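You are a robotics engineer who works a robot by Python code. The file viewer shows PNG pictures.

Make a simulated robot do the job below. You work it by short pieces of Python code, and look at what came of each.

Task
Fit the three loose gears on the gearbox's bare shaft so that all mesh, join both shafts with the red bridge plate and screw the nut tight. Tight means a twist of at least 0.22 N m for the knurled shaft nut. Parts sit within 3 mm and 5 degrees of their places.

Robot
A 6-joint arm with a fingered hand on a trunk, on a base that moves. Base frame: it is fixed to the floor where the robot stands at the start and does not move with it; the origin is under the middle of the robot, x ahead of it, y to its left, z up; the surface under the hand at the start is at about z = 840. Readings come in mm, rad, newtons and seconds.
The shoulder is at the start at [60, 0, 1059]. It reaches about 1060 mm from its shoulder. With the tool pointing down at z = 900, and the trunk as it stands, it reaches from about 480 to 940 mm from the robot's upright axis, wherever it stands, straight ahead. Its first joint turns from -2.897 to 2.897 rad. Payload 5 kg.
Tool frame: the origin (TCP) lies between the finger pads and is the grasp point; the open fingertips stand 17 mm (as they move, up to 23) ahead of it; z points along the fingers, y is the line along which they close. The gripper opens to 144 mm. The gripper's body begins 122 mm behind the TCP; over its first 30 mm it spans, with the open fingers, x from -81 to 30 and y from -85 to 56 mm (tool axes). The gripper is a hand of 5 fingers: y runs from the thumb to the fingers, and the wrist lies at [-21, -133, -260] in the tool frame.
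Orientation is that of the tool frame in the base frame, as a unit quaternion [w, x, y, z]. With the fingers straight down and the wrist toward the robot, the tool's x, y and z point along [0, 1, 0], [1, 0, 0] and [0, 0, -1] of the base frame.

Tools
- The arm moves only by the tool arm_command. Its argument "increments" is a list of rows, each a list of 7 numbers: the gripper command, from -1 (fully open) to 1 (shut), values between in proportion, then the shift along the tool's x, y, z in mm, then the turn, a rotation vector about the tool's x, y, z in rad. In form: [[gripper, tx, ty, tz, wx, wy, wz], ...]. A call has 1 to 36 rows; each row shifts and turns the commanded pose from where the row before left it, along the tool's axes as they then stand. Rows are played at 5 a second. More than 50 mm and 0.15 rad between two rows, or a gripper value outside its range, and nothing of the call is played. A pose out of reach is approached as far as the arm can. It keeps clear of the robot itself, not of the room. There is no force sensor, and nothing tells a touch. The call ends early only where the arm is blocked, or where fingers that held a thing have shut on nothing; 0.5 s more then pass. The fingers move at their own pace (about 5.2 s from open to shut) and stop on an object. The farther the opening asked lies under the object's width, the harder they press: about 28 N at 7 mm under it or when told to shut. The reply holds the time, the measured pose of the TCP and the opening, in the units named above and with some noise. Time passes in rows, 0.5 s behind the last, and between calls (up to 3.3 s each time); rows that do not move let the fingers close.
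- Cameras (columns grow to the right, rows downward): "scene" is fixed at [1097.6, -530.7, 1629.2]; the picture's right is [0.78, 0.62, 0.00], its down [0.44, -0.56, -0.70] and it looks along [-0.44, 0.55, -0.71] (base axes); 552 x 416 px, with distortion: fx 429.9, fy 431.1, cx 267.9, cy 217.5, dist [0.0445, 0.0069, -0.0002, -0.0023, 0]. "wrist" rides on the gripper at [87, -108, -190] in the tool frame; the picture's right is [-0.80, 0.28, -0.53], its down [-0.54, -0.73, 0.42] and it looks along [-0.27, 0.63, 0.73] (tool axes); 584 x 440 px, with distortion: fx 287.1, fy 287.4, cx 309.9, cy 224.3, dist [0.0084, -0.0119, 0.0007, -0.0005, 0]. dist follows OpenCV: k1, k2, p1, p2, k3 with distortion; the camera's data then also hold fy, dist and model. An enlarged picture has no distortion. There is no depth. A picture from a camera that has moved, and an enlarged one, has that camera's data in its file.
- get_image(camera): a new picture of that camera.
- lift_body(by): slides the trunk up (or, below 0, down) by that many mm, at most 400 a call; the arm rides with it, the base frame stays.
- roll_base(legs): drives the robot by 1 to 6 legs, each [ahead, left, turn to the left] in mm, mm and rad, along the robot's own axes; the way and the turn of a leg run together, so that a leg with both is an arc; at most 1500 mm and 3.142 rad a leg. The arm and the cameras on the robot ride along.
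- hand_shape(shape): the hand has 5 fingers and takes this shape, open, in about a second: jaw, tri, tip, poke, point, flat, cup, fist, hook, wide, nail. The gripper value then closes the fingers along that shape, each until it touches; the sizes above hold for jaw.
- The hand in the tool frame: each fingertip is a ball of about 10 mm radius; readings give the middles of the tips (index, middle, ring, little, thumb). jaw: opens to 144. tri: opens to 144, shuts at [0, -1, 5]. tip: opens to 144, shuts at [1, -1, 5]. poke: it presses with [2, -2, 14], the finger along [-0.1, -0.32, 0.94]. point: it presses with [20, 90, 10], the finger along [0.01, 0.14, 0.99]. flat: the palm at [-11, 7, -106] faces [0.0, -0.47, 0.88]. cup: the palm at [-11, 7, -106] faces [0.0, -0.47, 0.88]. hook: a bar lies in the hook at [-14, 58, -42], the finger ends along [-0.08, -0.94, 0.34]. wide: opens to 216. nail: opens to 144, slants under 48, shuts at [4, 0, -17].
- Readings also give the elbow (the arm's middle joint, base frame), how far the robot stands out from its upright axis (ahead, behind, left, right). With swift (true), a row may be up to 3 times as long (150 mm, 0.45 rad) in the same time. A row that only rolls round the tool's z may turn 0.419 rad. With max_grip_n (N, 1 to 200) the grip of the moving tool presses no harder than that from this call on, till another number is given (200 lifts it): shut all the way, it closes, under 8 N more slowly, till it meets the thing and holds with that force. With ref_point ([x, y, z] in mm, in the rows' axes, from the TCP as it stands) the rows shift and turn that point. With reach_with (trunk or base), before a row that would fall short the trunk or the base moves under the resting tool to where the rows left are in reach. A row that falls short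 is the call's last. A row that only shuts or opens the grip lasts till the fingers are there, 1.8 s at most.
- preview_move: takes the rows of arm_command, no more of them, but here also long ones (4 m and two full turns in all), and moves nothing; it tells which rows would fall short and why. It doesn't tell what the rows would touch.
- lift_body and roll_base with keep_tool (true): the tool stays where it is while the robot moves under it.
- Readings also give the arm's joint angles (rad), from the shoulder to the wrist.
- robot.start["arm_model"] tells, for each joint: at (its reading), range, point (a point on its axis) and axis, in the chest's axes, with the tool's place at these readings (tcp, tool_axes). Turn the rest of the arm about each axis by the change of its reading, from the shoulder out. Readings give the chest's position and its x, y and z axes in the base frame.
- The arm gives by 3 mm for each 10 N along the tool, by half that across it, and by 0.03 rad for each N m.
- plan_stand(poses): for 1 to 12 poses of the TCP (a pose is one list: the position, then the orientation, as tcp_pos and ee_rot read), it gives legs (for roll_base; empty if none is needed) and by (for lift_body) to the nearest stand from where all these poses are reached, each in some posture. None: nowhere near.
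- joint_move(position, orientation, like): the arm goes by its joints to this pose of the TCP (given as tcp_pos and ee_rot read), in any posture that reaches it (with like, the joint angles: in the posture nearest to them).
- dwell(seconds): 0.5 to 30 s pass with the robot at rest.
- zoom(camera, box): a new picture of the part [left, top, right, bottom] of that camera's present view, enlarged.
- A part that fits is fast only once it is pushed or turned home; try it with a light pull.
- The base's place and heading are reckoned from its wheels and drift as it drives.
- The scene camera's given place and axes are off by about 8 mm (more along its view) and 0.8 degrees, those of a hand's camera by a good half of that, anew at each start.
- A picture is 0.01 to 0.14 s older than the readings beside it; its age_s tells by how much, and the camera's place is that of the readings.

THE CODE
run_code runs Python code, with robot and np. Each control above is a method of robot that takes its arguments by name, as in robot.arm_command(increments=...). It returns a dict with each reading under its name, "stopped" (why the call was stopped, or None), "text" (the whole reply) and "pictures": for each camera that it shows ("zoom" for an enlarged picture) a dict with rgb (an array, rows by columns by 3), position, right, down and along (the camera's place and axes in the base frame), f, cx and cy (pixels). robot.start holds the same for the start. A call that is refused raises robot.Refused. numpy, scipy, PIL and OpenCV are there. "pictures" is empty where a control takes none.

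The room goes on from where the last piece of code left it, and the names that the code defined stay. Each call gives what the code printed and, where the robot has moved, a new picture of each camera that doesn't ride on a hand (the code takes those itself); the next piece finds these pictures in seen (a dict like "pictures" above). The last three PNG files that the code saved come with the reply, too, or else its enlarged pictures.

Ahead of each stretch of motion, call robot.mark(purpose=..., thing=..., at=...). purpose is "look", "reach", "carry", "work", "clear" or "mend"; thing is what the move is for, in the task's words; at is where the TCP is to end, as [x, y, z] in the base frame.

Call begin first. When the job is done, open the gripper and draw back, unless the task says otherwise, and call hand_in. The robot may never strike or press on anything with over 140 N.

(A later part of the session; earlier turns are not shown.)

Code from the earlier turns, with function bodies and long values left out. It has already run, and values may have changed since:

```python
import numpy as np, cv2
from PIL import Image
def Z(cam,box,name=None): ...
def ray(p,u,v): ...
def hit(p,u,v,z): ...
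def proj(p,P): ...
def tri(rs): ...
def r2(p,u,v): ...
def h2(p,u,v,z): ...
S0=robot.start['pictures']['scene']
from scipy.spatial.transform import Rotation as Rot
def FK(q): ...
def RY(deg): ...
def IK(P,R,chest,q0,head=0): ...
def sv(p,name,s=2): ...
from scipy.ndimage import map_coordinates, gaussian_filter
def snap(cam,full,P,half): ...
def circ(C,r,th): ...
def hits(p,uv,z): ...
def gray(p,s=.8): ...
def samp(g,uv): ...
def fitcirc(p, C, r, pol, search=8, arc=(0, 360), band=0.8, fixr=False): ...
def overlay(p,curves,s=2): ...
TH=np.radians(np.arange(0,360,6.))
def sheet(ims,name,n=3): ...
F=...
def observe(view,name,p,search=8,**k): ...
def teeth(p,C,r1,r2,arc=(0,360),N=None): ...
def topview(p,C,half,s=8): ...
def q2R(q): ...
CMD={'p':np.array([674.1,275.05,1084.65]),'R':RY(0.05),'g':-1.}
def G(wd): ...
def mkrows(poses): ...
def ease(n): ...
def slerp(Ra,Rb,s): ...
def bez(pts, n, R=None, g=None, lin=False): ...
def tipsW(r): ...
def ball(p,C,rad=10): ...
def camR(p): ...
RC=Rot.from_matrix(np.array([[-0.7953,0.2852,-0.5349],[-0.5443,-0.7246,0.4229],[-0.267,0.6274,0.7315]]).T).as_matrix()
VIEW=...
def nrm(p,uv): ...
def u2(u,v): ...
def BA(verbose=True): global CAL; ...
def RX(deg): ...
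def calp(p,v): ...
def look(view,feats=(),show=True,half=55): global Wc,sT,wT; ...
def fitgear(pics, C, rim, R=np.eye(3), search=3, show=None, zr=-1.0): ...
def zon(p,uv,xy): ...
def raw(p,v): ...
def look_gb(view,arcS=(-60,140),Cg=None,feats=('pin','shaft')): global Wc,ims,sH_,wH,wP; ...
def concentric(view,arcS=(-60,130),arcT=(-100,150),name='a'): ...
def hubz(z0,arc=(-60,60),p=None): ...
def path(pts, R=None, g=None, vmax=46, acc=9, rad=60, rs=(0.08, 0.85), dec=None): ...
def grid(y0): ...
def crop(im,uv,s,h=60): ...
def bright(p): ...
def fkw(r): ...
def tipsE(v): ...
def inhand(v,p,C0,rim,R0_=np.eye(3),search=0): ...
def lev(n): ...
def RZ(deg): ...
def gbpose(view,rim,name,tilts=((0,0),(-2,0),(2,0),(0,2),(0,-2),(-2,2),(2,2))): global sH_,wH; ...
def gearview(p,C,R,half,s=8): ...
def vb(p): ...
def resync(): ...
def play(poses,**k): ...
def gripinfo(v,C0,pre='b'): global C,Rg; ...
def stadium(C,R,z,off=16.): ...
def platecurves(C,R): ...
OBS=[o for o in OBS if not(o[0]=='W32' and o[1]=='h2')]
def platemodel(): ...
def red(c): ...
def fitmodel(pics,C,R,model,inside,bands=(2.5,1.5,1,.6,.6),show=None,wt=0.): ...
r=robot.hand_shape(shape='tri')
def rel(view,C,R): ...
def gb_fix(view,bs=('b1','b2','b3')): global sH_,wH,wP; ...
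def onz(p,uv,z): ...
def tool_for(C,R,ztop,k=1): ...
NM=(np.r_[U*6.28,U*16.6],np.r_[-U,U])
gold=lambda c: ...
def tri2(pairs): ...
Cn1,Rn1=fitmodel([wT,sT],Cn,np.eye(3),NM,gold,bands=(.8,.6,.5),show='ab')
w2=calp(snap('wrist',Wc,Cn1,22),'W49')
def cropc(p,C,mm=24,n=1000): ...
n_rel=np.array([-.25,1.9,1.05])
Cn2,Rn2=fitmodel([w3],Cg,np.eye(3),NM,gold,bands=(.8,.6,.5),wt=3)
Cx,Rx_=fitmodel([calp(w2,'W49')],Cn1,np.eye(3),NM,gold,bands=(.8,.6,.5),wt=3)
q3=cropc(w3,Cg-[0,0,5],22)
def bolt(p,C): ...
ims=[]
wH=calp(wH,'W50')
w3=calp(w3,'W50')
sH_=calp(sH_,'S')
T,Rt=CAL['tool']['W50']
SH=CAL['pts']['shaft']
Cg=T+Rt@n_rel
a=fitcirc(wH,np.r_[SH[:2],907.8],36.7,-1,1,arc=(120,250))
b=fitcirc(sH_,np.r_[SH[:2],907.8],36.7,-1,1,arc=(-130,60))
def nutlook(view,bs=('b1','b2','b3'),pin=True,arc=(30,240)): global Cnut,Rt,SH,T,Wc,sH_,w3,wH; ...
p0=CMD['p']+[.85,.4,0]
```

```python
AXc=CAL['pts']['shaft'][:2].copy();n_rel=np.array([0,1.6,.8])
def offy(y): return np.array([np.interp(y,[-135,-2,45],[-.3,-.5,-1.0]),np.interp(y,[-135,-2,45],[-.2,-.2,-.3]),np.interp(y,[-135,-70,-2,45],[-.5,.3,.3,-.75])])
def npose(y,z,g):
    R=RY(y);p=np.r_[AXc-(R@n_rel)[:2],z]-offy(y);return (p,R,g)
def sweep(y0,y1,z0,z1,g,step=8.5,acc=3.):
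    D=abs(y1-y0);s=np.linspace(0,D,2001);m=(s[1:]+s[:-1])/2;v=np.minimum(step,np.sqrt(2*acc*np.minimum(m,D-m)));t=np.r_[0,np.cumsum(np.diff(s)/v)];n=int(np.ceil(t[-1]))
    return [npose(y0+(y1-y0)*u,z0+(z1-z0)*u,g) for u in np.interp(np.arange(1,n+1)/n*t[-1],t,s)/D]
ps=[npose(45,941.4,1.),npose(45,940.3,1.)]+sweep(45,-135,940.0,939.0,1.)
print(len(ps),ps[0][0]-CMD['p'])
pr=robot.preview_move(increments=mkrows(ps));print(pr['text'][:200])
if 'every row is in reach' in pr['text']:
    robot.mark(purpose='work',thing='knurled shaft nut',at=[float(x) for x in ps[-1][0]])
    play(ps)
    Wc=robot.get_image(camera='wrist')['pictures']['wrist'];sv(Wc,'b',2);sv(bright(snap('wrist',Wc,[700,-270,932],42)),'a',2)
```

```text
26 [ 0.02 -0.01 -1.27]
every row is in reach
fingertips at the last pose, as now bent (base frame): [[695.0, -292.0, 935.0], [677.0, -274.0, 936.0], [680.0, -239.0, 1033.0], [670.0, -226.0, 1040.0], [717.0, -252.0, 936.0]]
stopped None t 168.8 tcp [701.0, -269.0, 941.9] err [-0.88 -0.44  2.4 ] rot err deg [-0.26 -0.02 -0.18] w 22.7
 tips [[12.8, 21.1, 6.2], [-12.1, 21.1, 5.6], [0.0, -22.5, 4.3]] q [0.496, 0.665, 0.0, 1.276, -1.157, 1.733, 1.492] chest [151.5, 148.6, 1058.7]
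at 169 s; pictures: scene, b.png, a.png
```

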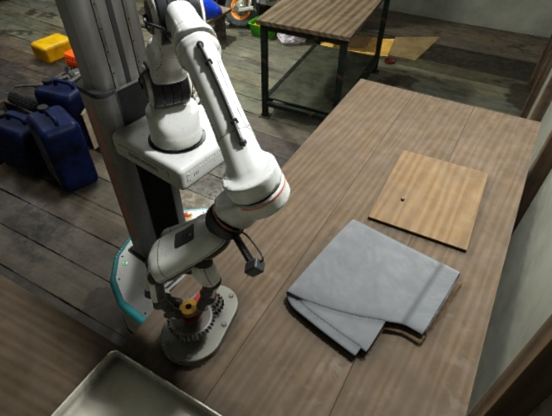

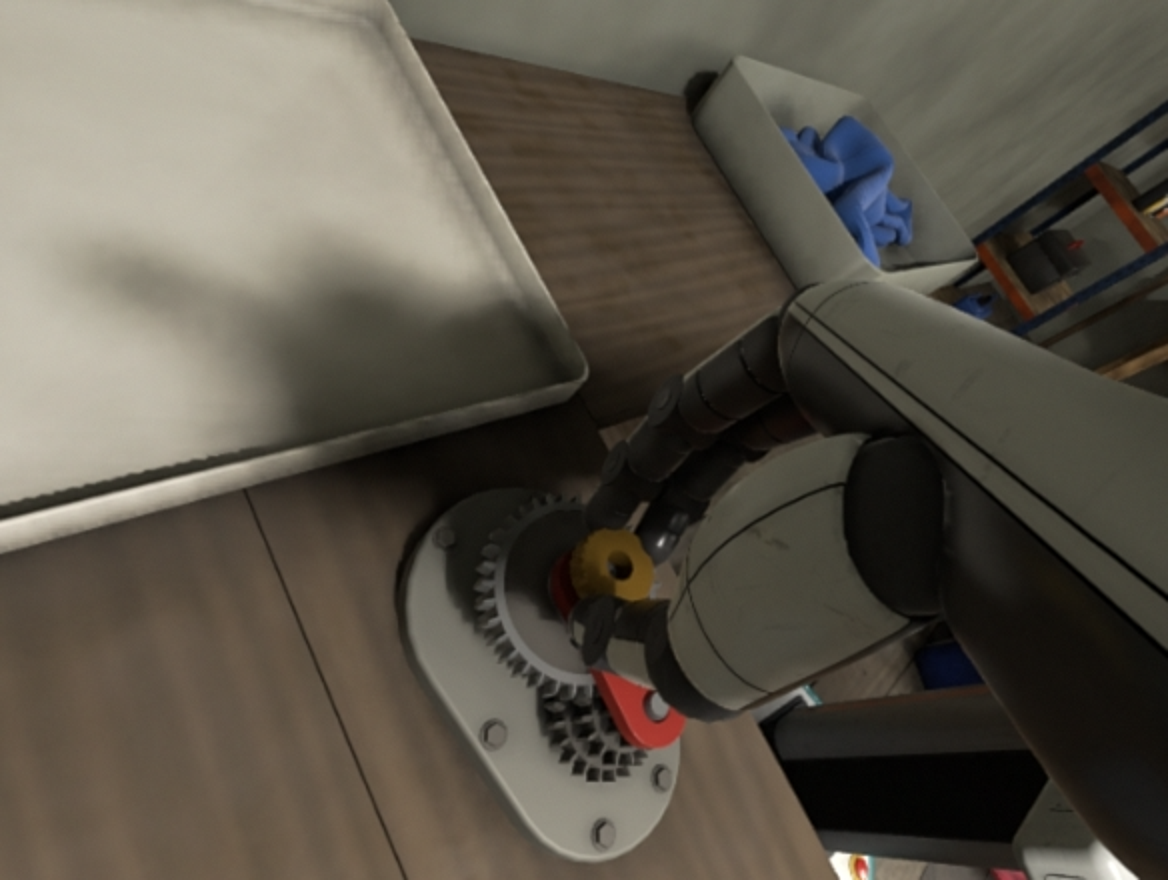

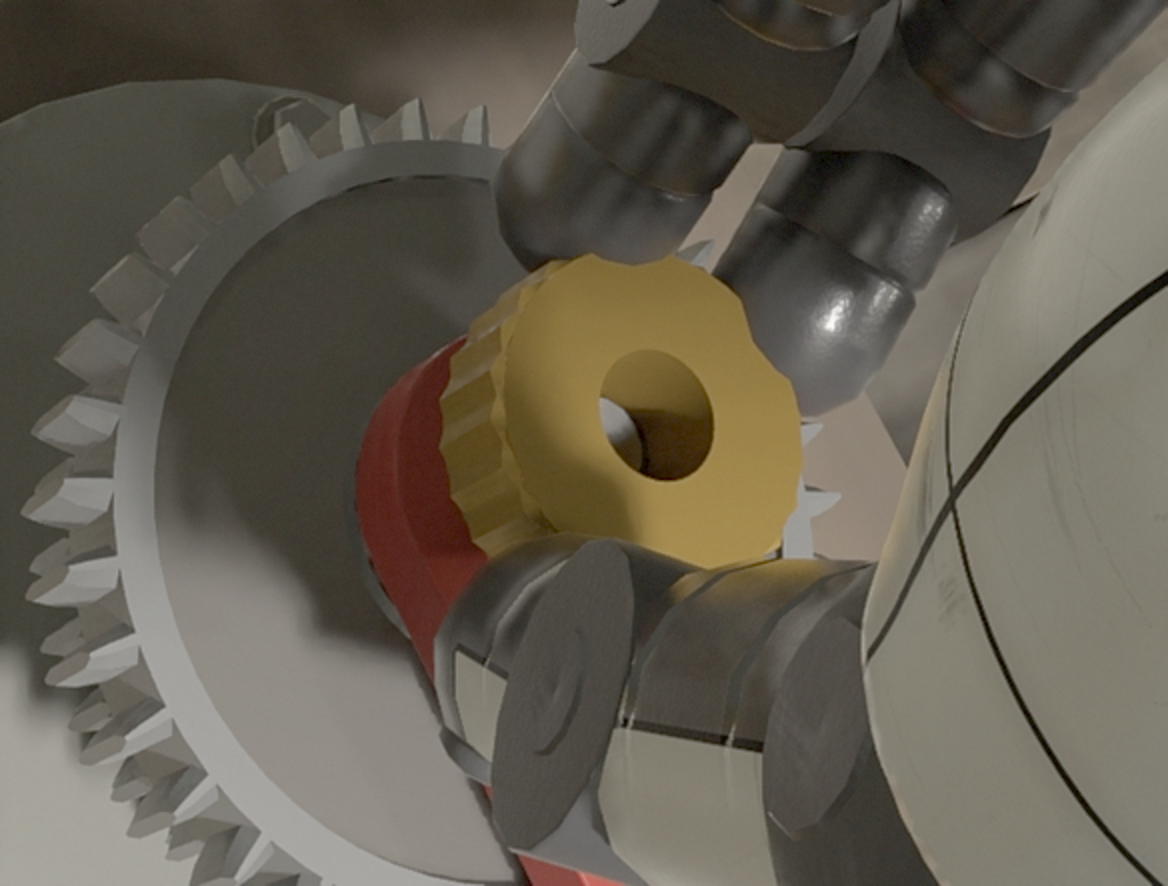

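```python
w51=w3
nutlook('W52',bs=('b2','b4'),pin=False)
def nutS(z=941.):
    global sNut
    SH=CAL['pts']['shaft'];sNut=calp(snap('scene',S0,np.r_[SH[:2],z-5],20),'S')
    Ch,rr,e=fitcirc(sNut,np.r_[SH[:2],z],6.28,-1,2.4,arc=(90,270),band=.5,fixr=True);d=Ch-sNut['position'];k=(SH[:2]-sNut['position'][:2])@d[:2]/(d[:2]@d[:2]);C=sNut['position']+k*d;print('scene nut',C,C-SH,round(e,3));return C
Cs=nutS()
sheet([overlay(bright(cropc(calp(w51,'W51'),np.r_[SH[:2],936],22,700)),[circ(SH,4.95,TH),circ(np.r_[SH[:2],941.86],6.28,TH)],1),overlay(bright(cropc(w3,np.r_[SH[:2],936],22,700)),[circ(SH,4.95,TH),circ(Cnut,6.28,TH)],1)],'a',2)
overlay(bright(cropc(sNut,np.r_[SH[:2],932],30,1000)),[circ(Cs,6.28,TH),circ(Cs,16.6,TH)],1).save('b.png')
```

```text
tool [ 701.35 -268.37  941.1 ] est-cmd [-0.53  0.18  1.6 ] rot err [-0.33  0.   -0.16] | nut by hand [-0.21  0.52 10.24] on axis [-0.04  0.33 10.81] top 940.87 in tool [0.25 1.62 0.23]
scene nut [ 700.52 -269.87  941.36] [ 0.1   0.16 11.29] 0.016
at 169 s; pictures: c.png, a.png, b.png
```

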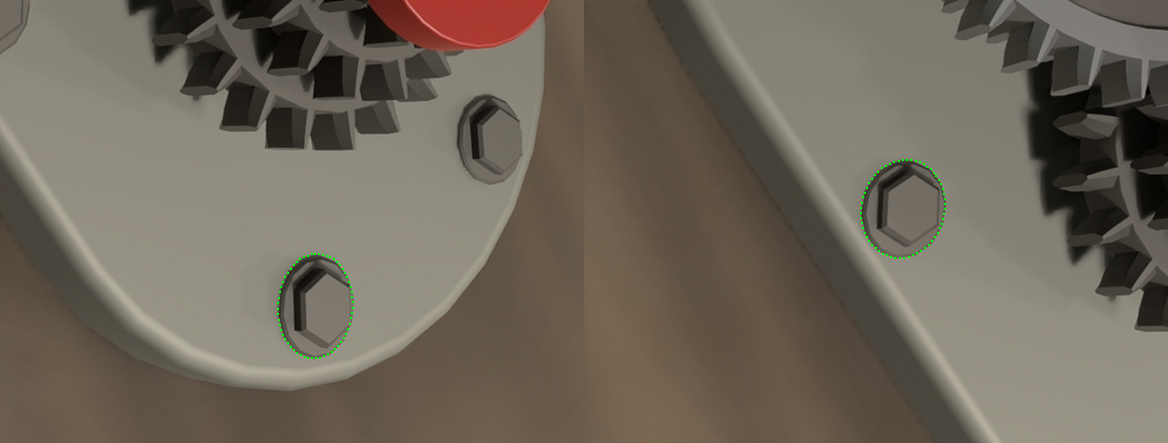

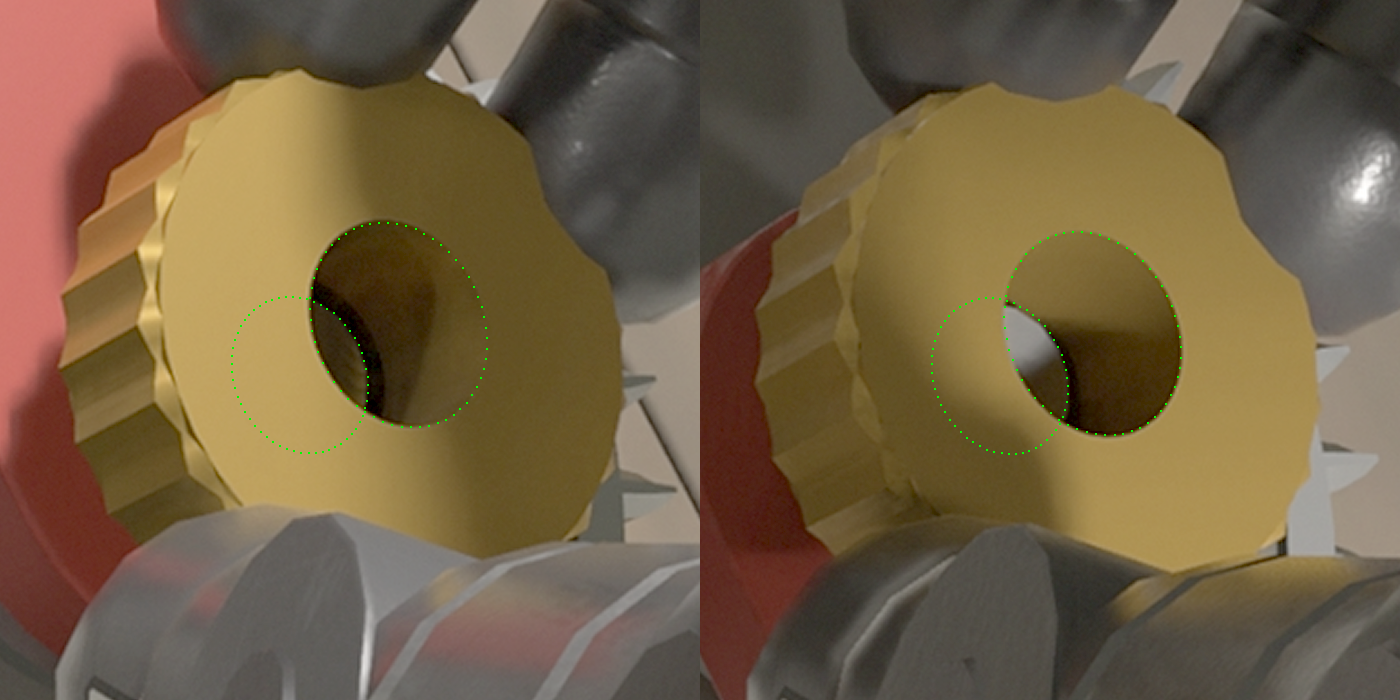

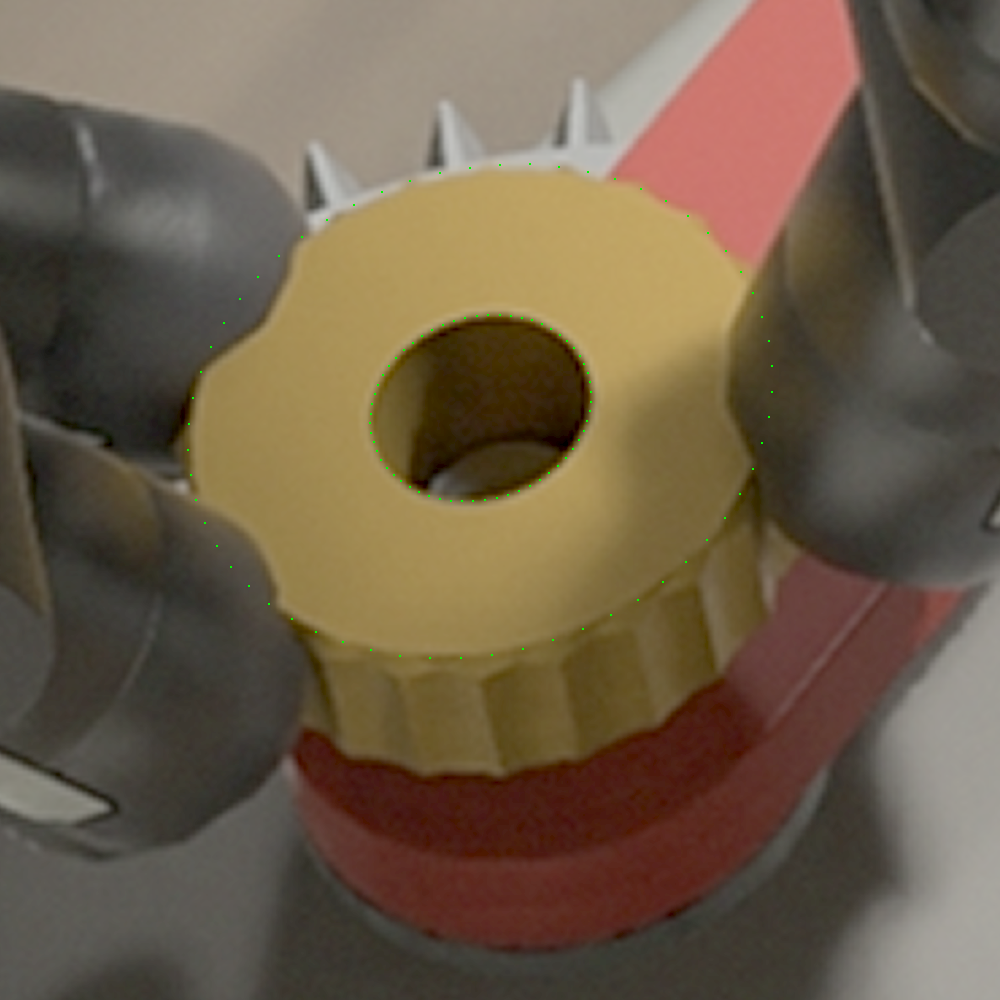

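```python
GO=G(42);hist=[(180,Cs[2])]
def offy(y): return np.array([np.interp(y,[-135,-2,45],[-.55,-.5,-.85]),np.interp(y,[-135,-2,45],[.2,-.2,-.3]),np.interp(y,[-135,-70,-2,45],[-.5,.3,.3,-.75])])
def back(y0,y1,z0,z1):
    b=sweep(y0,y1,z0,z1,GO,step=17,acc=5)
    return [(CMD['p'],CMD['R'],GO)]+b
def stroke(y0,y1,z0,z1):
    return [(CMD['p'],CMD['R'],1.)]+sweep(y0,y1,z0,z1,1.,step=11,acc=4)
ps=back(-135,55,940.5,941.7);pr=robot.preview_move(increments=mkrows(ps));print(len(ps),pr['text'][:60])
robot.mark(purpose='work',thing='knurled shaft nut',at=[float(x) for x in npose(-155,940,1)[0]])
play(ps)
ps=stroke(55,-155,941.0,939.7);pr=robot.preview_move(increments=mkrows(ps));print(len(ps),pr['text'][:60])
if 'every row is in reach' in pr['text']:
    play(ps)
    nutlook('W53',bs=('b4',),pin=False)
    Cs=nutS(940);hist.append((390,Cs[2]))
    overlay(bright(cropc(sNut,np.r_[SH[:2],932],30,1000)),[circ(Cs,6.28,TH),circ(Cs,16.6,TH)],1).save('b.png')
```

```text
16 every row is in reach
fingertips at the last pose, as now be
stopped None t 174.0 tcp [700.0, -270.6, 942.7] err [-0.38  0.3   0.25] rot err deg [-0.14 -0.07  0.09] w 42.3
 tips [[12.9, 31.1, 5.9], [-11.6, 32.1, 4.7], [-0.7, -32.5, 3.9]] q [0.901, 0.813, 0.0, 1.023, 0.03, 1.848, -2.546] chest [151.6, 147.9, 1058.7]
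23 every row is in reach
fingertips at the last pose, as now be
stopped None t 180.3 tcp [701.5, -269.1, 941.6] err [-0.95  0.31  1.4 ] rot err deg [-0.28 -0.23  0.16] w 23.5
 tips [[12.5, 20.5, 5.1], [-12.6, 21.9, 4.9], [-0.4, -22.8, 4.2]] q [0.517, 0.815, 0.0, 1.021, -1.23, 2.089, 1.517] chest [151.8, 148.6, 1058.7]
tool [ 701.79 -269.41  940.82] est-cmd [-0.66  0.01  0.62] rot err [-0.18 -0.22  0.23] | nut by hand [-0.05 -0.13  9.93] on axis [-0.1  -0.43 10.32] top 940.4 in tool [0.25 1.77 0.41]
scene nut [ 700.45 -269.88  940.35] [ 0.06  0.09 10.27] 0.016
at 180 s; pictures: scene, c.png, a.png, b.png
```

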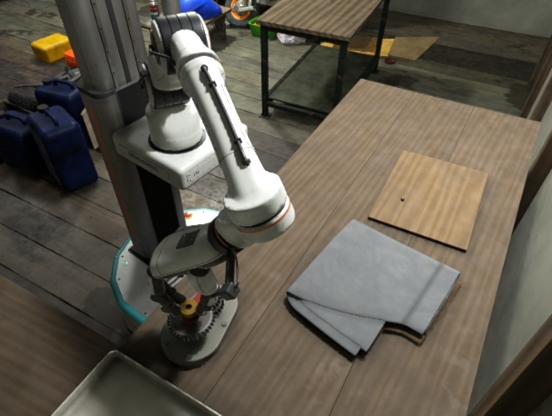

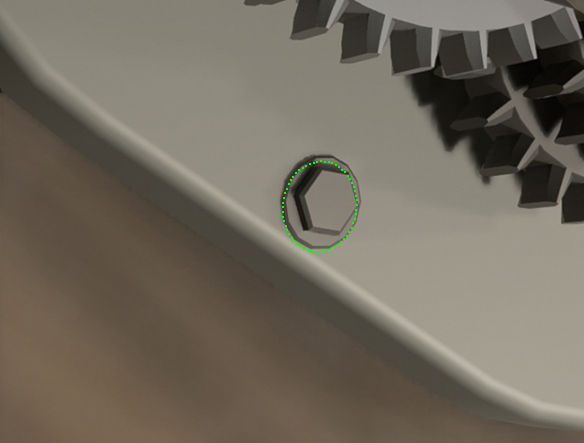

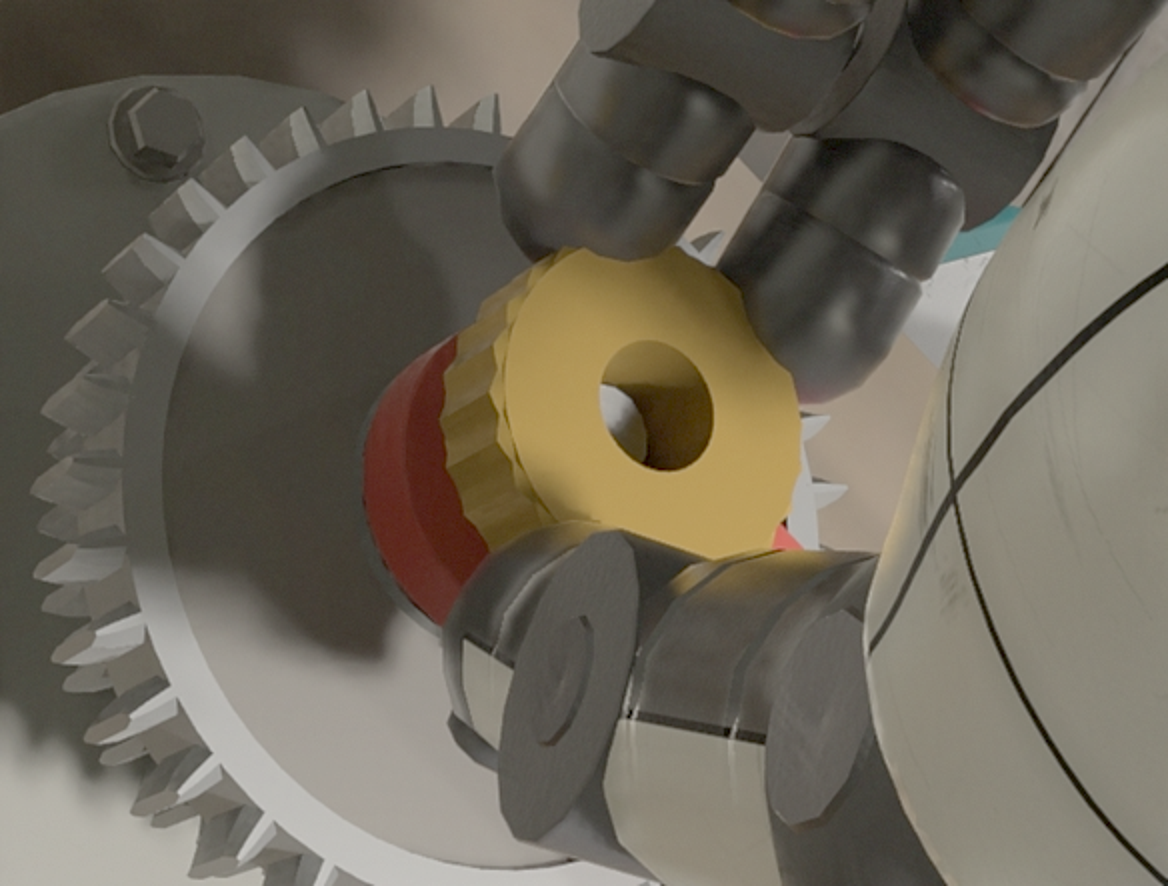

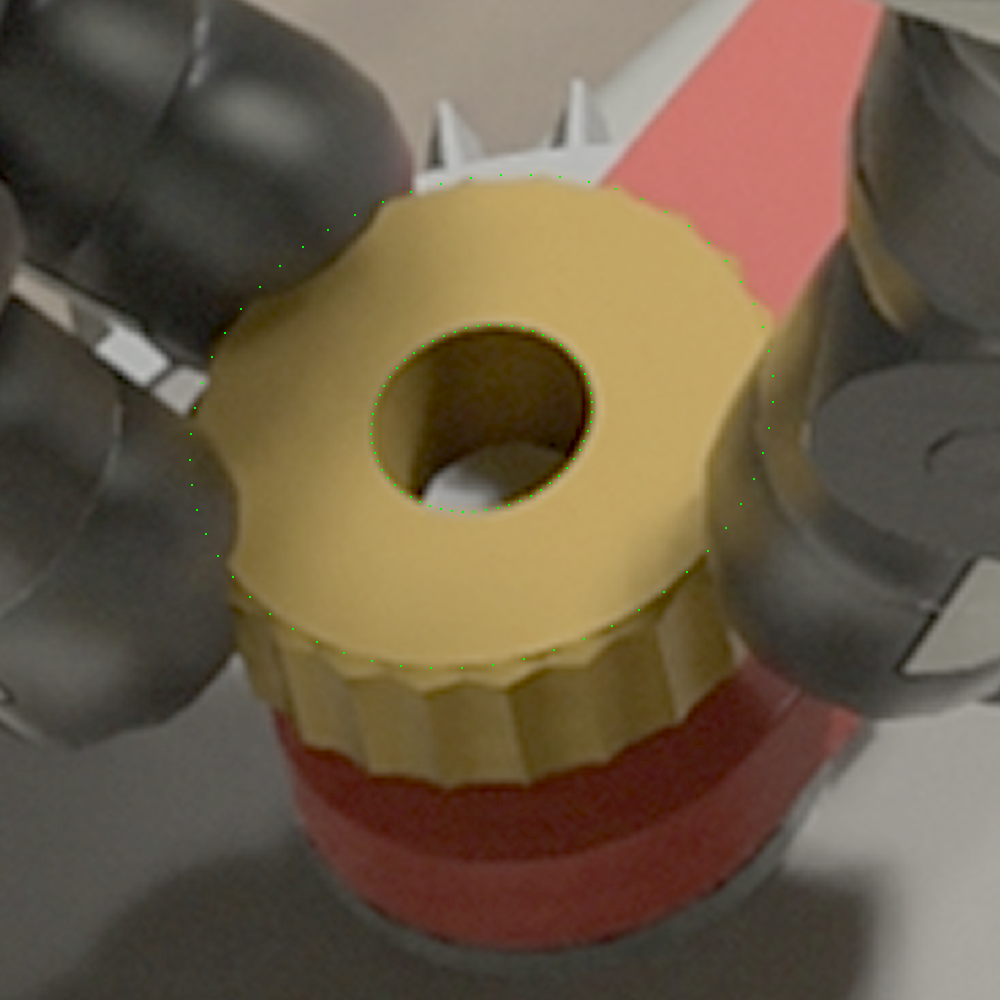

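```python
OBS[:]=[o for o in OBS if o[0]!='W53'];BA(False)
top=nutS(940.3)[2];ENDS=[(Wc,CMD['p'].copy(),CMD['R'].copy(),r['ee_rot'],sNut)]
for k in range(3):
    z0=max(top,939.3)
    robot.mark(purpose='work',thing='knurled shaft nut',at=[float(x) for x in npose(-155,z0-1,1)[0]])
    play(back(-155,55,max(top+.3,939.3),z0+.2))
    play(stroke(55,-155,z0,z0-1.02))
    Cs=nutS(top-1);d=top-Cs[2];top=Cs[2];hist.append((hist[-1][0]+210,top));print('down',round(d,2))
    Wc=robot.get_image(camera='wrist')['pictures']['wrist'];ENDS.append((Wc,CMD['p'].copy(),CMD['R'].copy(),r['ee_rot'],sNut))
    if d<.85:break
overlay(bright(cropc(sNut,np.r_[SH[:2],930],38,1000)),[circ(Cs,6.28,TH),circ(Cs,16.6,TH)],1).save('b.png')
sv(bright(snap('wrist',Wc,[700,-270,930],42)),'a',2)
```

```text
scene nut [ 700.48 -269.94  940.32] [ 0.06  0.09 10.26] 0.016
stopped None t 185.7 tcp [699.7, -269.6, 942.6] err [-0.68  1.3   1.33] rot err deg [ 0.33 -0.1   0.09] w 41.4
 tips [[13.1, 30.9, 6.1], [-13.7, 30.5, 5.5], [-0.2, -31.8, 4.0]] q [0.902, 0.813, 0.0, 1.025, 0.033, 1.848, -2.546] chest [151.6, 147.9, 1058.7]
stopped None t 191.6 tcp [700.5, -268.5, 940.8] err [-1.95  0.91  1.  ] rot err deg [-0.35  0.09 -0.09] w 24.1
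 tips [[13.0, 20.5, 5.8], [-12.8, 20.4, 5.3], [-0.4, -22.9, 4.3]] q [0.517, 0.822, 0.0, 1.012, -1.237, 2.101, 1.511] chest [151.8, 148.4, 1058.7]
scene nut [ 700.48 -269.95  939.23] [0.05 0.08 9.16] 0.018
down 1.09
stopped None t 197.0 tcp [699.3, -269.7, 941.8] err [-1.08  1.2   1.55] rot err deg [-0.25 -0.04 -0.02] w 41.9
 tips [[11.9, 31.9, 6.2], [-12.5, 31.3, 4.9], [0.3, -32.1, 3.7]] q [0.901, 0.81, 0.0, 1.03, 0.035, 1.84, -2.541] chest [151.5, 147.9, 1058.7]
stopped None t 202.9 tcp [702.3, -269.1, 941.0] err [-0.15  0.31  2.22] rot err deg [-0.41 -0.01  0.32] w 24.0
 tips [[11.9, 20.9, 6.5], [-12.0, 21.5, 5.1], [-0.2, -23.1, 4.9]] q [0.515, 0.819, 0.0, 1.021, -1.236, 2.089, 1.518] chest [151.7, 148.3, 1058.8]
scene nut [ 700.49 -269.92  938.21] [0.07 0.11 8.15] 0.023
down 1.02
stopped None t 208.3 tcp [699.4, -270.0, 942.3] err [-0.98  0.9   2.05] rot err deg [ 0.07 -0.14 -0.02] w 43.0
 tips [[12.8, 31.6, 5.3], [-12.2, 30.9, 6.4], [-0.9, -32.8, 4.5]] q [0.902, 0.812, 0.0, 1.03, 0.035, 1.841, -2.543] chest [151.5, 148.0, 1058.7]
stopped None t 214.3 tcp [700.9, -268.7, 940.6] err [-1.55  0.71  1.82] rot err deg [-0.04  0.16  0.22] w 26.8
 tips [[11.9, 22.5, 5.0], [-13.0, 20.6, 4.7], [-0.6, -23.2, 3.0]] q [0.517, 0.822, 0.0, 1.014, -1.236, 2.096, 1.508] chest [151.9, 148.2, 1058.7]
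scene nut [ 700.48 -269.94  937.26] [0.06 0.09 7.19] 0.021
down 0.95
at 214 s; pictures: scene, b.png, a.png
```

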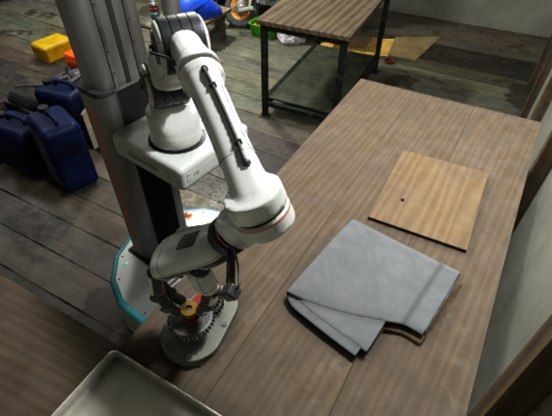

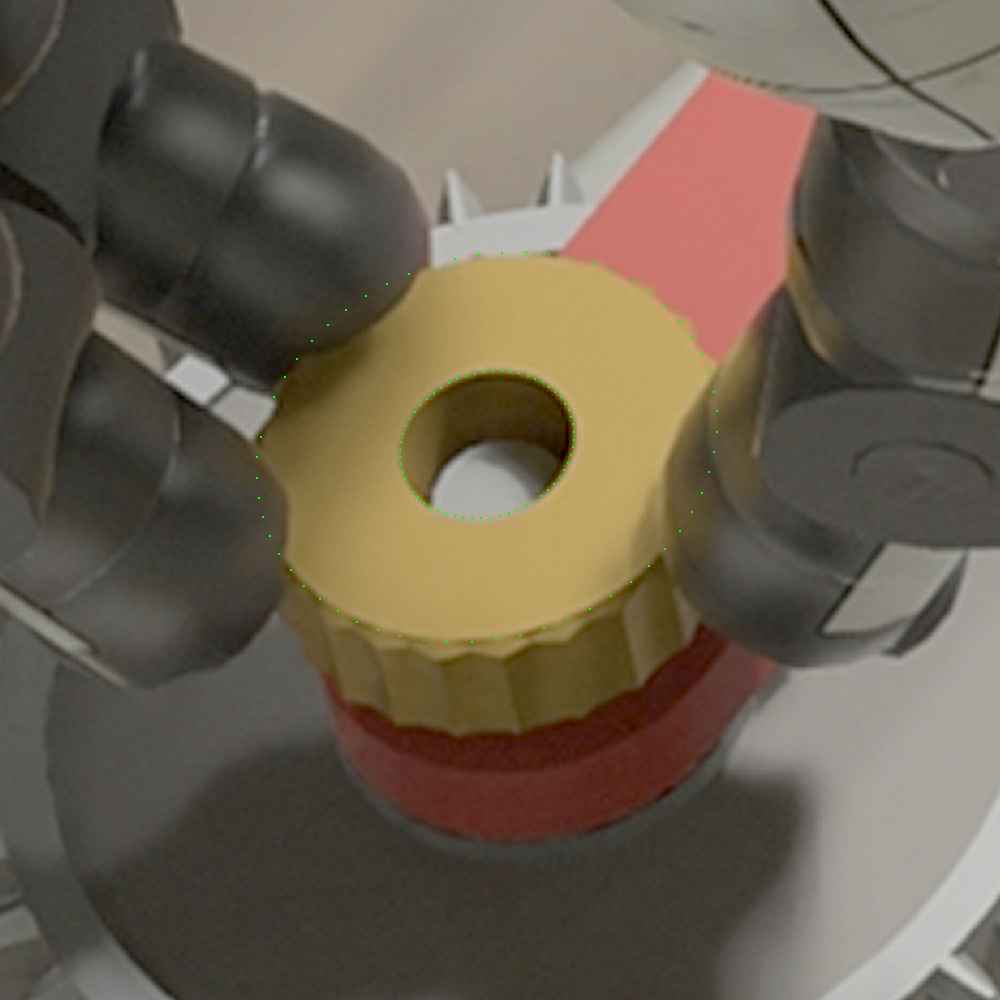

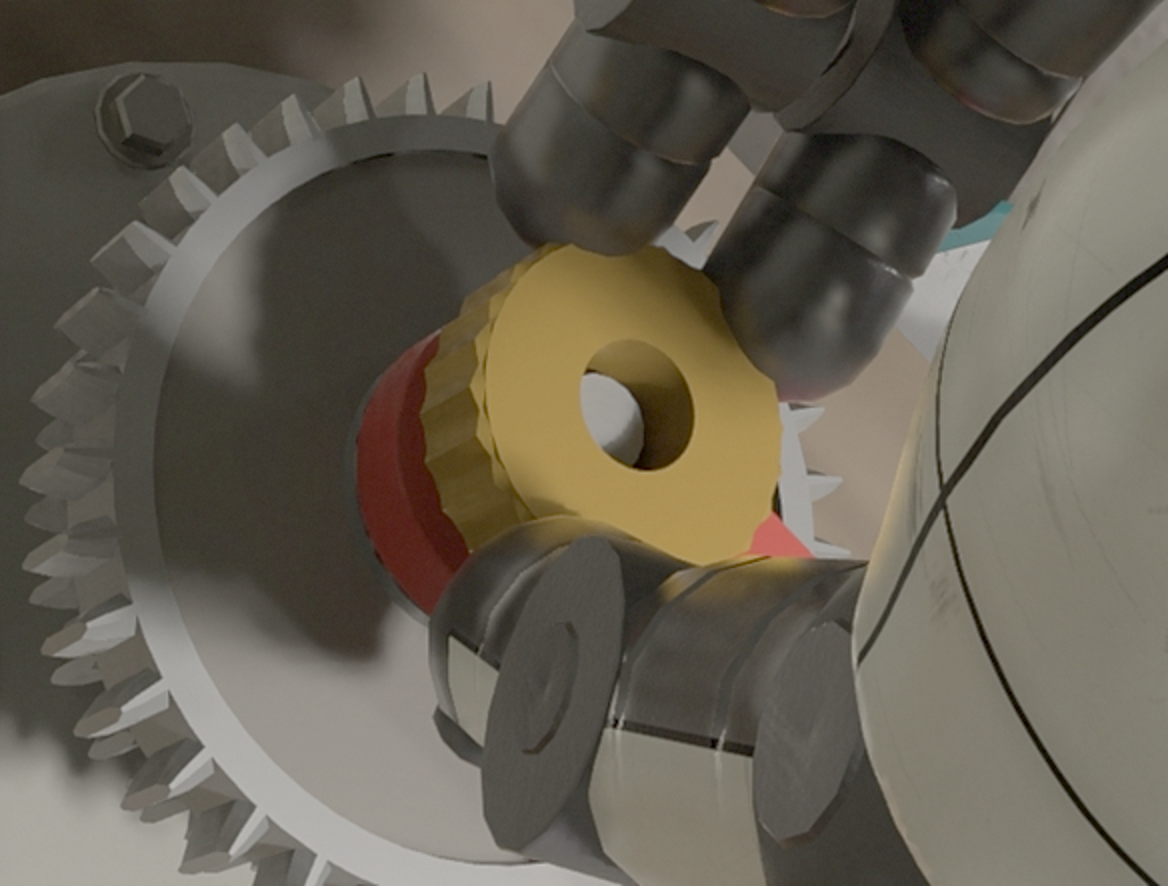

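```python
F['rim']=(np.array([700.3,-269.45,907.0]),36.72,-1)
def toolpose(view,top,ya):
    global Wc,wH,w3
    Wc=robot.get_image(camera='wrist')['pictures']['wrist'];VIEW[view]=(Wc,(CMD['p']+r['tcp_pos'])/2);BA(False)
    SH=CAL['pts']['shaft'];N_=np.r_[SH[:2],top]
    wH=calp(snap('wrist',Wc,N_-[0,0,12],46),view);w3=calp(snap('wrist',Wc,N_-[0,0,4],22),view)
    a=fitcirc(w3,N_,6.28,-1,3,arc=(ya-15,ya+195));b=fitcirc(wH,F['rim'][0],36.72,-1,3,arc=(ya+60,ya+200))
    print(a,b)
    o=wH['position'];A=[];y=[]
    for (C,rr,_),X,r0,w_ in((a,N_,6.28,0),(b,F['rim'][0],36.8,1)):
        d=(C-o)/(o[2]-C[2]);A+=[[1,0,d[0]],[0,1,d[1]]];y+=list((X-C)[:2])
        if w_:A+=[[0,0,rr/(o[2]-C[2])*2]];y+=[(r0-rr)*2]
    T=CAL['tool'][view][0];A+=list(np.eye(3)*.12);y+=[0,0,0]
    x=np.linalg.lstsq(np.array(A),np.array(y),rcond=None)[0];print('tool',T,'->',T+x,'est-cmd',T+x-CMD['p'],'nut in tool',CAL['tool'][view][1].T@(N_-T-x))
toolpose('W54',top,-155)
print(fkw(r))
```

```text
(array([ 699.73, -269.88,  937.26]), np.float64(6.330067977588977), np.float64(0.015069579932496246)) (array([ 699.25, -269.38,  907.  ]), np.float64(36.87890357918209), np.float64(0.01823699615991714))
tool [ 701.73 -269.45  939.89] -> [ 702.37 -269.51  939.56] est-cmd [-0.08 -0.1   0.78] nut in tool [-0.36  1.98  2.31]
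(array([ 701.93, -269.51,  940.18]), array([[ 0.43, -0.9 , -0.  ],
       [-0.9 , -0.43, -0.  ],
       [-0.  ,  0.  , -1.  ]]))
at 214 s; pictures: 499_zoom.png, 500_zoom.png
```

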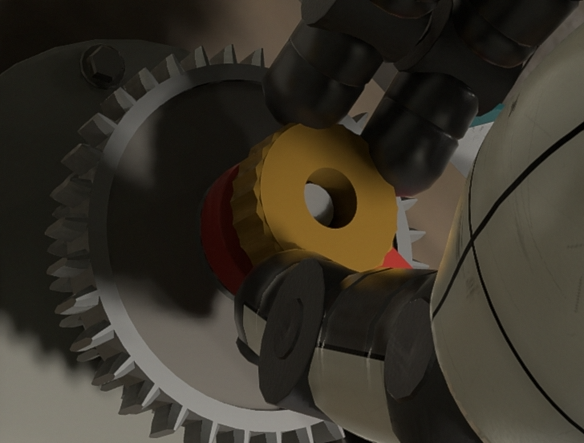

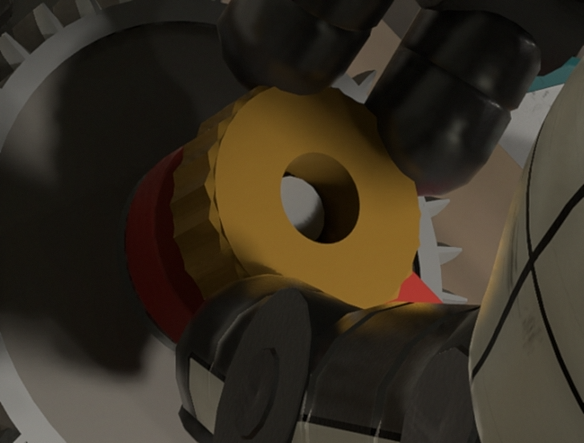

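```python
def offy(y): return np.array([np.interp(y,[-135,-2,45],[-.45,-.5,-.85]),np.interp(y,[-135,-2,45],[.1,-.2,-.1]),.45])
for z0 in (938.1,937.7):
    robot.mark(purpose='work',thing='knurled shaft nut',at=[float(x) for x in npose(-155,z0-1,1)[0]])
    b=back(-155,55,939.2,938.4)
    play(b)
    play(stroke(55,-155,z0,z0-1.1))
    Cs=nutS(top-1);d=top-Cs[2];top=Cs[2];hist.append((hist[-1][0]+210,top));print('down',round(d,2))
    Wc=robot.get_image(camera='wrist')['pictures']['wrist'];ENDS.append((Wc,CMD['p'].copy(),CMD['R'].copy(),r['ee_rot'],sNut))
    if d<.85:break
toolpose('W55',top,-155)
overlay(bright(cropc(sNut,np.r_[SH[:2],930],38,1000)),[circ(Cs,6.28,TH),circ(Cs,16.6,TH)],1).save('b.png')
sv(bright(wH),'a',2)
```

```text
stopped None t 219.7 tcp [700.3, -270.4, 939.1] err [-0.08  0.7   1.15] rot err deg [-0.07  0.14  0.31] w 43.1
 tips [[12.4, 30.9, 5.5], [-11.2, 32.3, 4.9], [0.6, -32.9, 4.0]] q [0.901, 0.817, 0.0, 1.025, 0.031, 1.845, -2.548] chest [151.5, 148.0, 1058.7]
stopped None t 225.7 tcp [700.0, -268.9, 937.9] err [-2.35  0.41  1.35] rot err deg [-0.39  0.25  0.16] w 26.1
 tips [[13.1, 20.4, 5.1], [-13.2, 21.7, 5.1], [-0.1, -23.9, 2.9]] q [0.515, 0.822, 0.0, 1.021, -1.236, 2.091, 1.522] chest [151.6, 148.5, 1058.8]
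scene nut [ 700.5  -269.91  936.21] [0.08 0.12 6.14] 0.029
down 1.05
stopped None t 231.1 tcp [700.7, -270.5, 938.3] err [0.32 0.6  0.35] rot err deg [-0.29  0.21  0.2 ] w 42.0
 tips [[12.7, 31.1, 6.0], [-12.1, 32.0, 5.6], [-0.1, -33.1, 4.4]] q [0.899, 0.815, 0.0, 1.028, 0.033, 1.836, -2.541] chest [151.6, 148.0, 1058.7]
stopped None t 237.2 tcp [702.4, -267.5, 937.0] err [0.05 1.81 0.85] rot err deg [-0.29  0.18  0.48] w 24.9
 tips [[11.5, 23.9, 5.8], [-13.7, 21.7, 4.8], [1.2, -21.5, 3.7]] q [0.513, 0.819, 0.0, 1.028, -1.225, 2.077, 1.529] chest [151.7, 148.5, 1058.7]
scene nut [ 700.51 -269.89  935.17] [0.09 0.14 5.11] 0.028
down 1.04
(array([ 699.32, -268.82,  935.17]), np.float64(6.0256932136589025), np.float64(0.3023632293575309)) (array([ 699.51, -269.73,  907.  ]), np.float64(36.87468173262893), np.float64(0.013830398905525954))
tool [ 702.29 -268.43  936.36] -> [ 702.78 -268.8   935.68] est-cmd [ 0.43  0.51 -0.47] nut in tool [0.1  2.65 0.52]
at 237 s; pictures: scene, b.png, a.png
```

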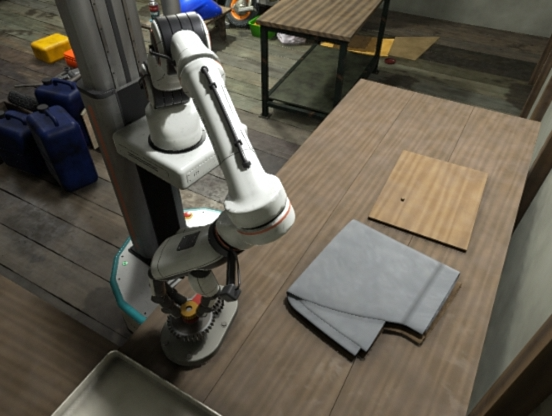

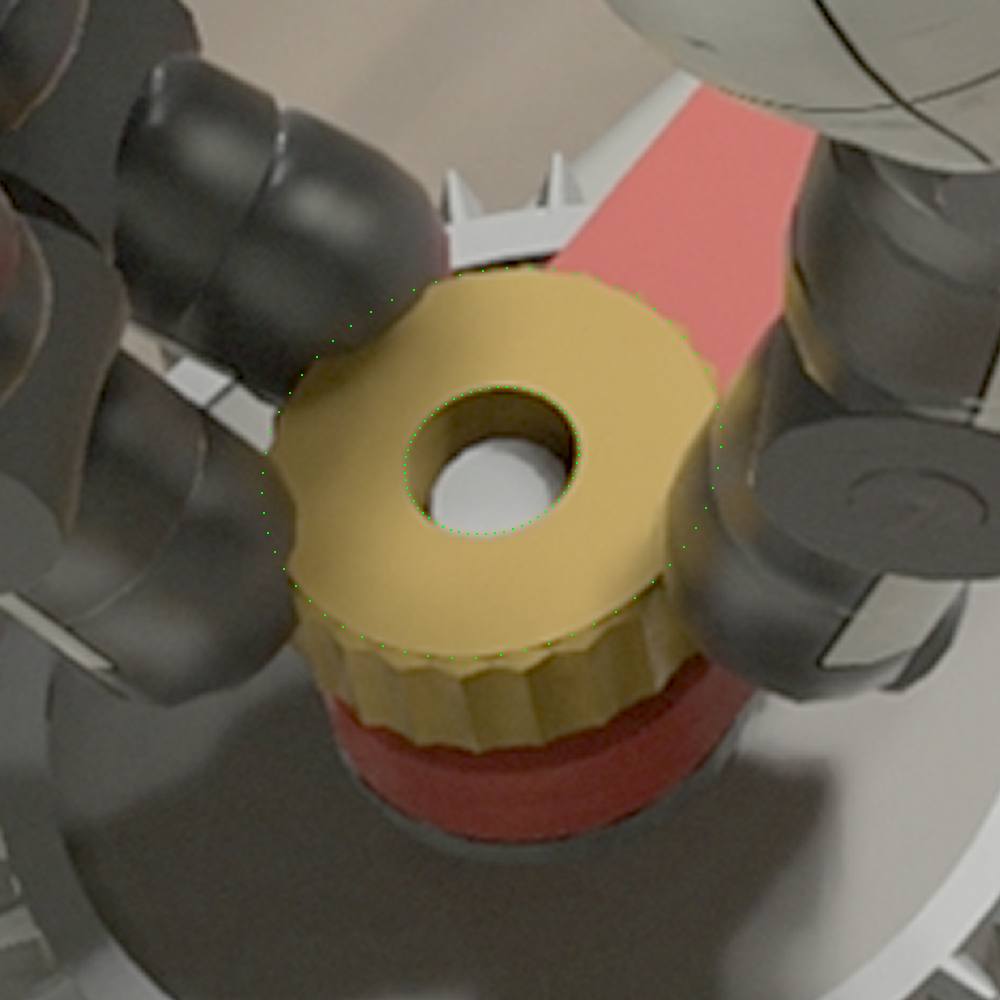

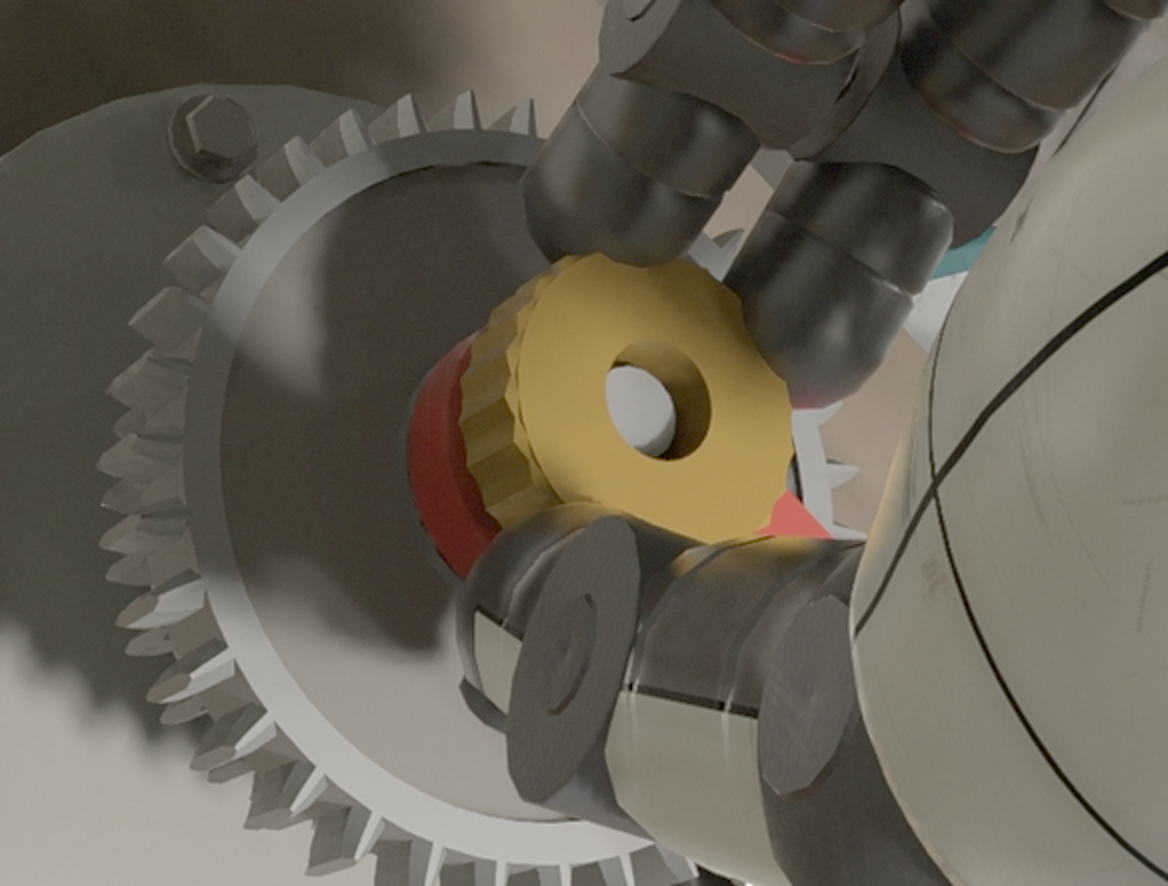

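```python
BOX=None
def shot():
    global BOX
    Wc=robot.get_image(camera='wrist')['pictures']['wrist']
    if BOX is None:
        u,v=proj(Wc,np.r_[SH[:2],931])[0];BOX=[u-49,v-37,u+49,v+37]
    return dict(W=Wc,z=Z('wrist',BOX),p=CMD['p'].copy(),R=CMD['R'].copy(),r={k:v for k,v in r.items() if k!='pictures'},S=calp(snap('scene',S0,np.r_[SH[:2],930],20),'S'))
A0=shot()
robot.mark(purpose='work',thing='knurled shaft nut',at=[float(x) for x in npose(-60,936,1)[0]])
b=back(-155,8,938.8,938.8);b=b[:-2]+[(b[-2][0]-[0,0,1.2],b[-2][1],GO),npose(8,936.2,GO)]
play(b)
play([(CMD['p'],CMD['R'],1.)]*2,max_grip_n=200)
A1=shot()
play(sweep(8,-30,936.2,936.0,1.,step=7,acc=3))
A2=shot()
sheet([Image.fromarray(bright(a['z'])['rgb']) for a in (A0,A1,A2)],'a',3)
```

```text
stopped None t 241.8 tcp [699.8, -267.4, 935.0] err [ 0.36  2.53 -0.75] rot err deg [-0.26  0.23  0.35] w 42.5
 tips [[11.4, 30.4, 5.9], [-10.8, 31.4, 5.2], [0.0, -31.5, 3.2]] q [0.904, 0.487, 0.0, 1.569, 0.463, 1.025, -1.749] chest [151.4, 148.2, 1058.7]
stopped None t 243.5 tcp [697.7, -268.6, 934.0] err [-1.74  1.33 -1.75] rot err deg [-0.02  0.32  0.28] w 23.8
 tips [[13.0, 20.5, 4.9], [-13.7, 21.8, 5.2], [1.0, -23.0, 3.9]] q [0.906, 0.489, 0.0, 1.567, 0.464, 1.026, -1.749] chest [151.3, 148.2, 1058.7]
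stopped None t 246.0 tcp [700.3, -267.5, 935.4] err [ 0.75  1.45 -0.15] rot err deg [0.3  0.17 0.51] w 23.9
 tips [[13.0, 20.5, 4.9], [-13.7, 21.8, 5.2], [-1.6, -23.0, 3.9]] q [0.796, 0.323, 0.0, 1.81, 0.298, 0.482, -0.737] chest [151.7, 148.4, 1058.7]
at 246 s; pictures: scene, a.png
```

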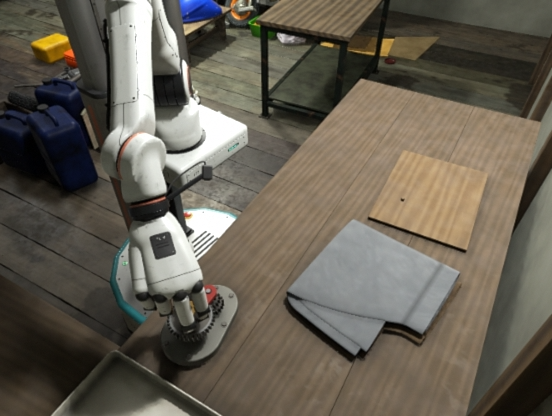

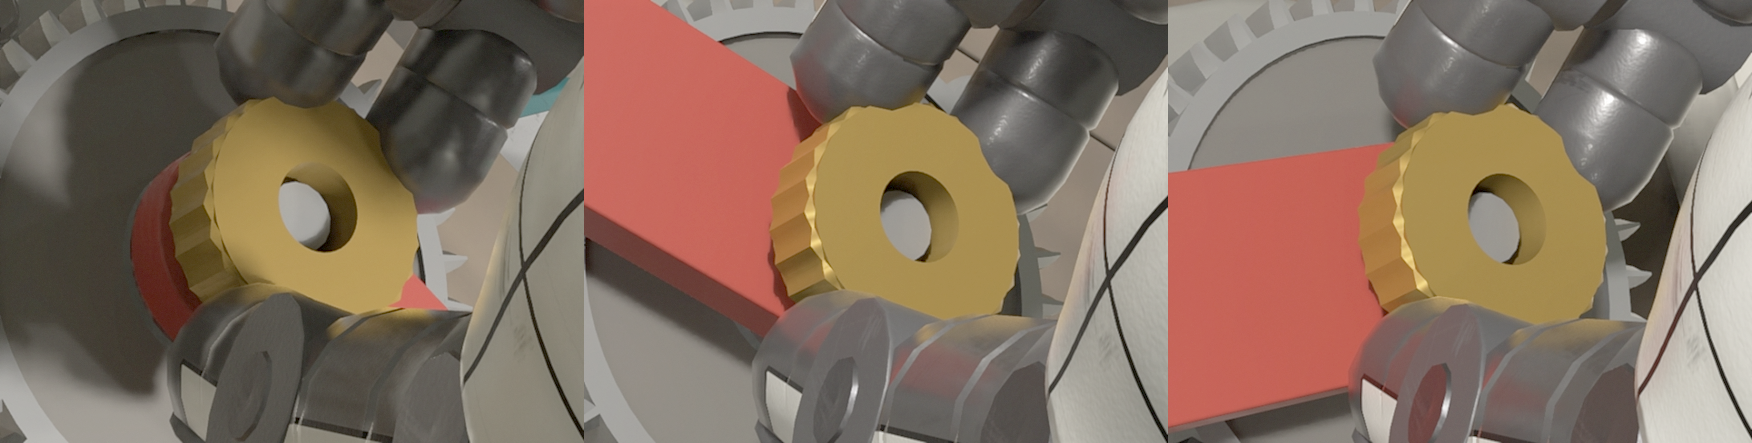

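```python
nutlook('W56',bs=('b1','b2'),pin=True)
tp=tipsE('W56');print(tp)
wq=calp(snap('wrist',Wc,tp[2]-[0,0,6],18),'W56')
dv=CAL['pts']['pin']-SH;dv[2]=0;dv/=np.linalg.norm(dv);nv=np.array([-dv[1],dv[0],0])
edge=np.array([np.r_[SH[:2],918.7]+nv*16+dv*s for s in np.arange(0,50,1.)])
overlay(bright(wq),[ball(wq,tp[2],11),edge]).save('b.png')
def flutes(a,top):
    p=a['z'];SH=CAL['pts']['shaft'];Rt=camR(a['W'])@RC.T;ya=np.degrees(np.arctan2(Rt[1,1],Rt[0,1]))
    rgb=p['rgb'].astype(float);q=dict(p);m=np.clip((rgb[...,0]-rgb[...,2])*2,0,255);q['rgb']=np.repeat(m[...,None],3,2).astype(np.uint8)
    C,rr,e=fitcirc(q,np.r_[SH[:2],top],6.28,-1,5,arc=(ya-15,ya+195));k=rr/6.28
    t=np.radians(ya+np.arange(95,170,.25));g=gaussian_filter(gray(p),.6)
    pr=np.stack([samp(g,proj(p,circ(C-[0,0,z*k],17.1*k,t))) for z in np.arange(.5,11,.25)])
    return pr,ya
U_=[flutes(a,935.) for a in (A1,A2)]
def strip(U_,name='c'):
    im=np.concatenate([np.clip((u[0]-u[0].mean())/u[0].std()*50+128,0,255) for u in U_]).astype(np.uint8);Image.fromarray(im).resize((1200,im.shape[0]*4),Image.BICUBIC).save(name+'.png')
strip(U_);print([u[1] for u in U_])
```

```text
W56 pin [ 691.8  -214.29  920.86] 4.51 0.032
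tool [ 699.59 -267.08  934.85] est-cmd [ 0.04  1.87 -0.7 ] rot err [0.22 0.18 0.31] | nut by hand [0.62 2.21 3.91] on axis [0.38 0.15 5.1 ] top 935.23 in tool [-1.91  2.4  -0.4 ]
[[ 723.83 -265.92  929.88]
 [ 711.73 -289.76  929.52]
 [ 678.81 -257.06  931.05]]
[np.float64(8.191464047328633), np.float64(-29.70778916084069)]
at 246 s; pictures: a.png, b.png, c.png
```

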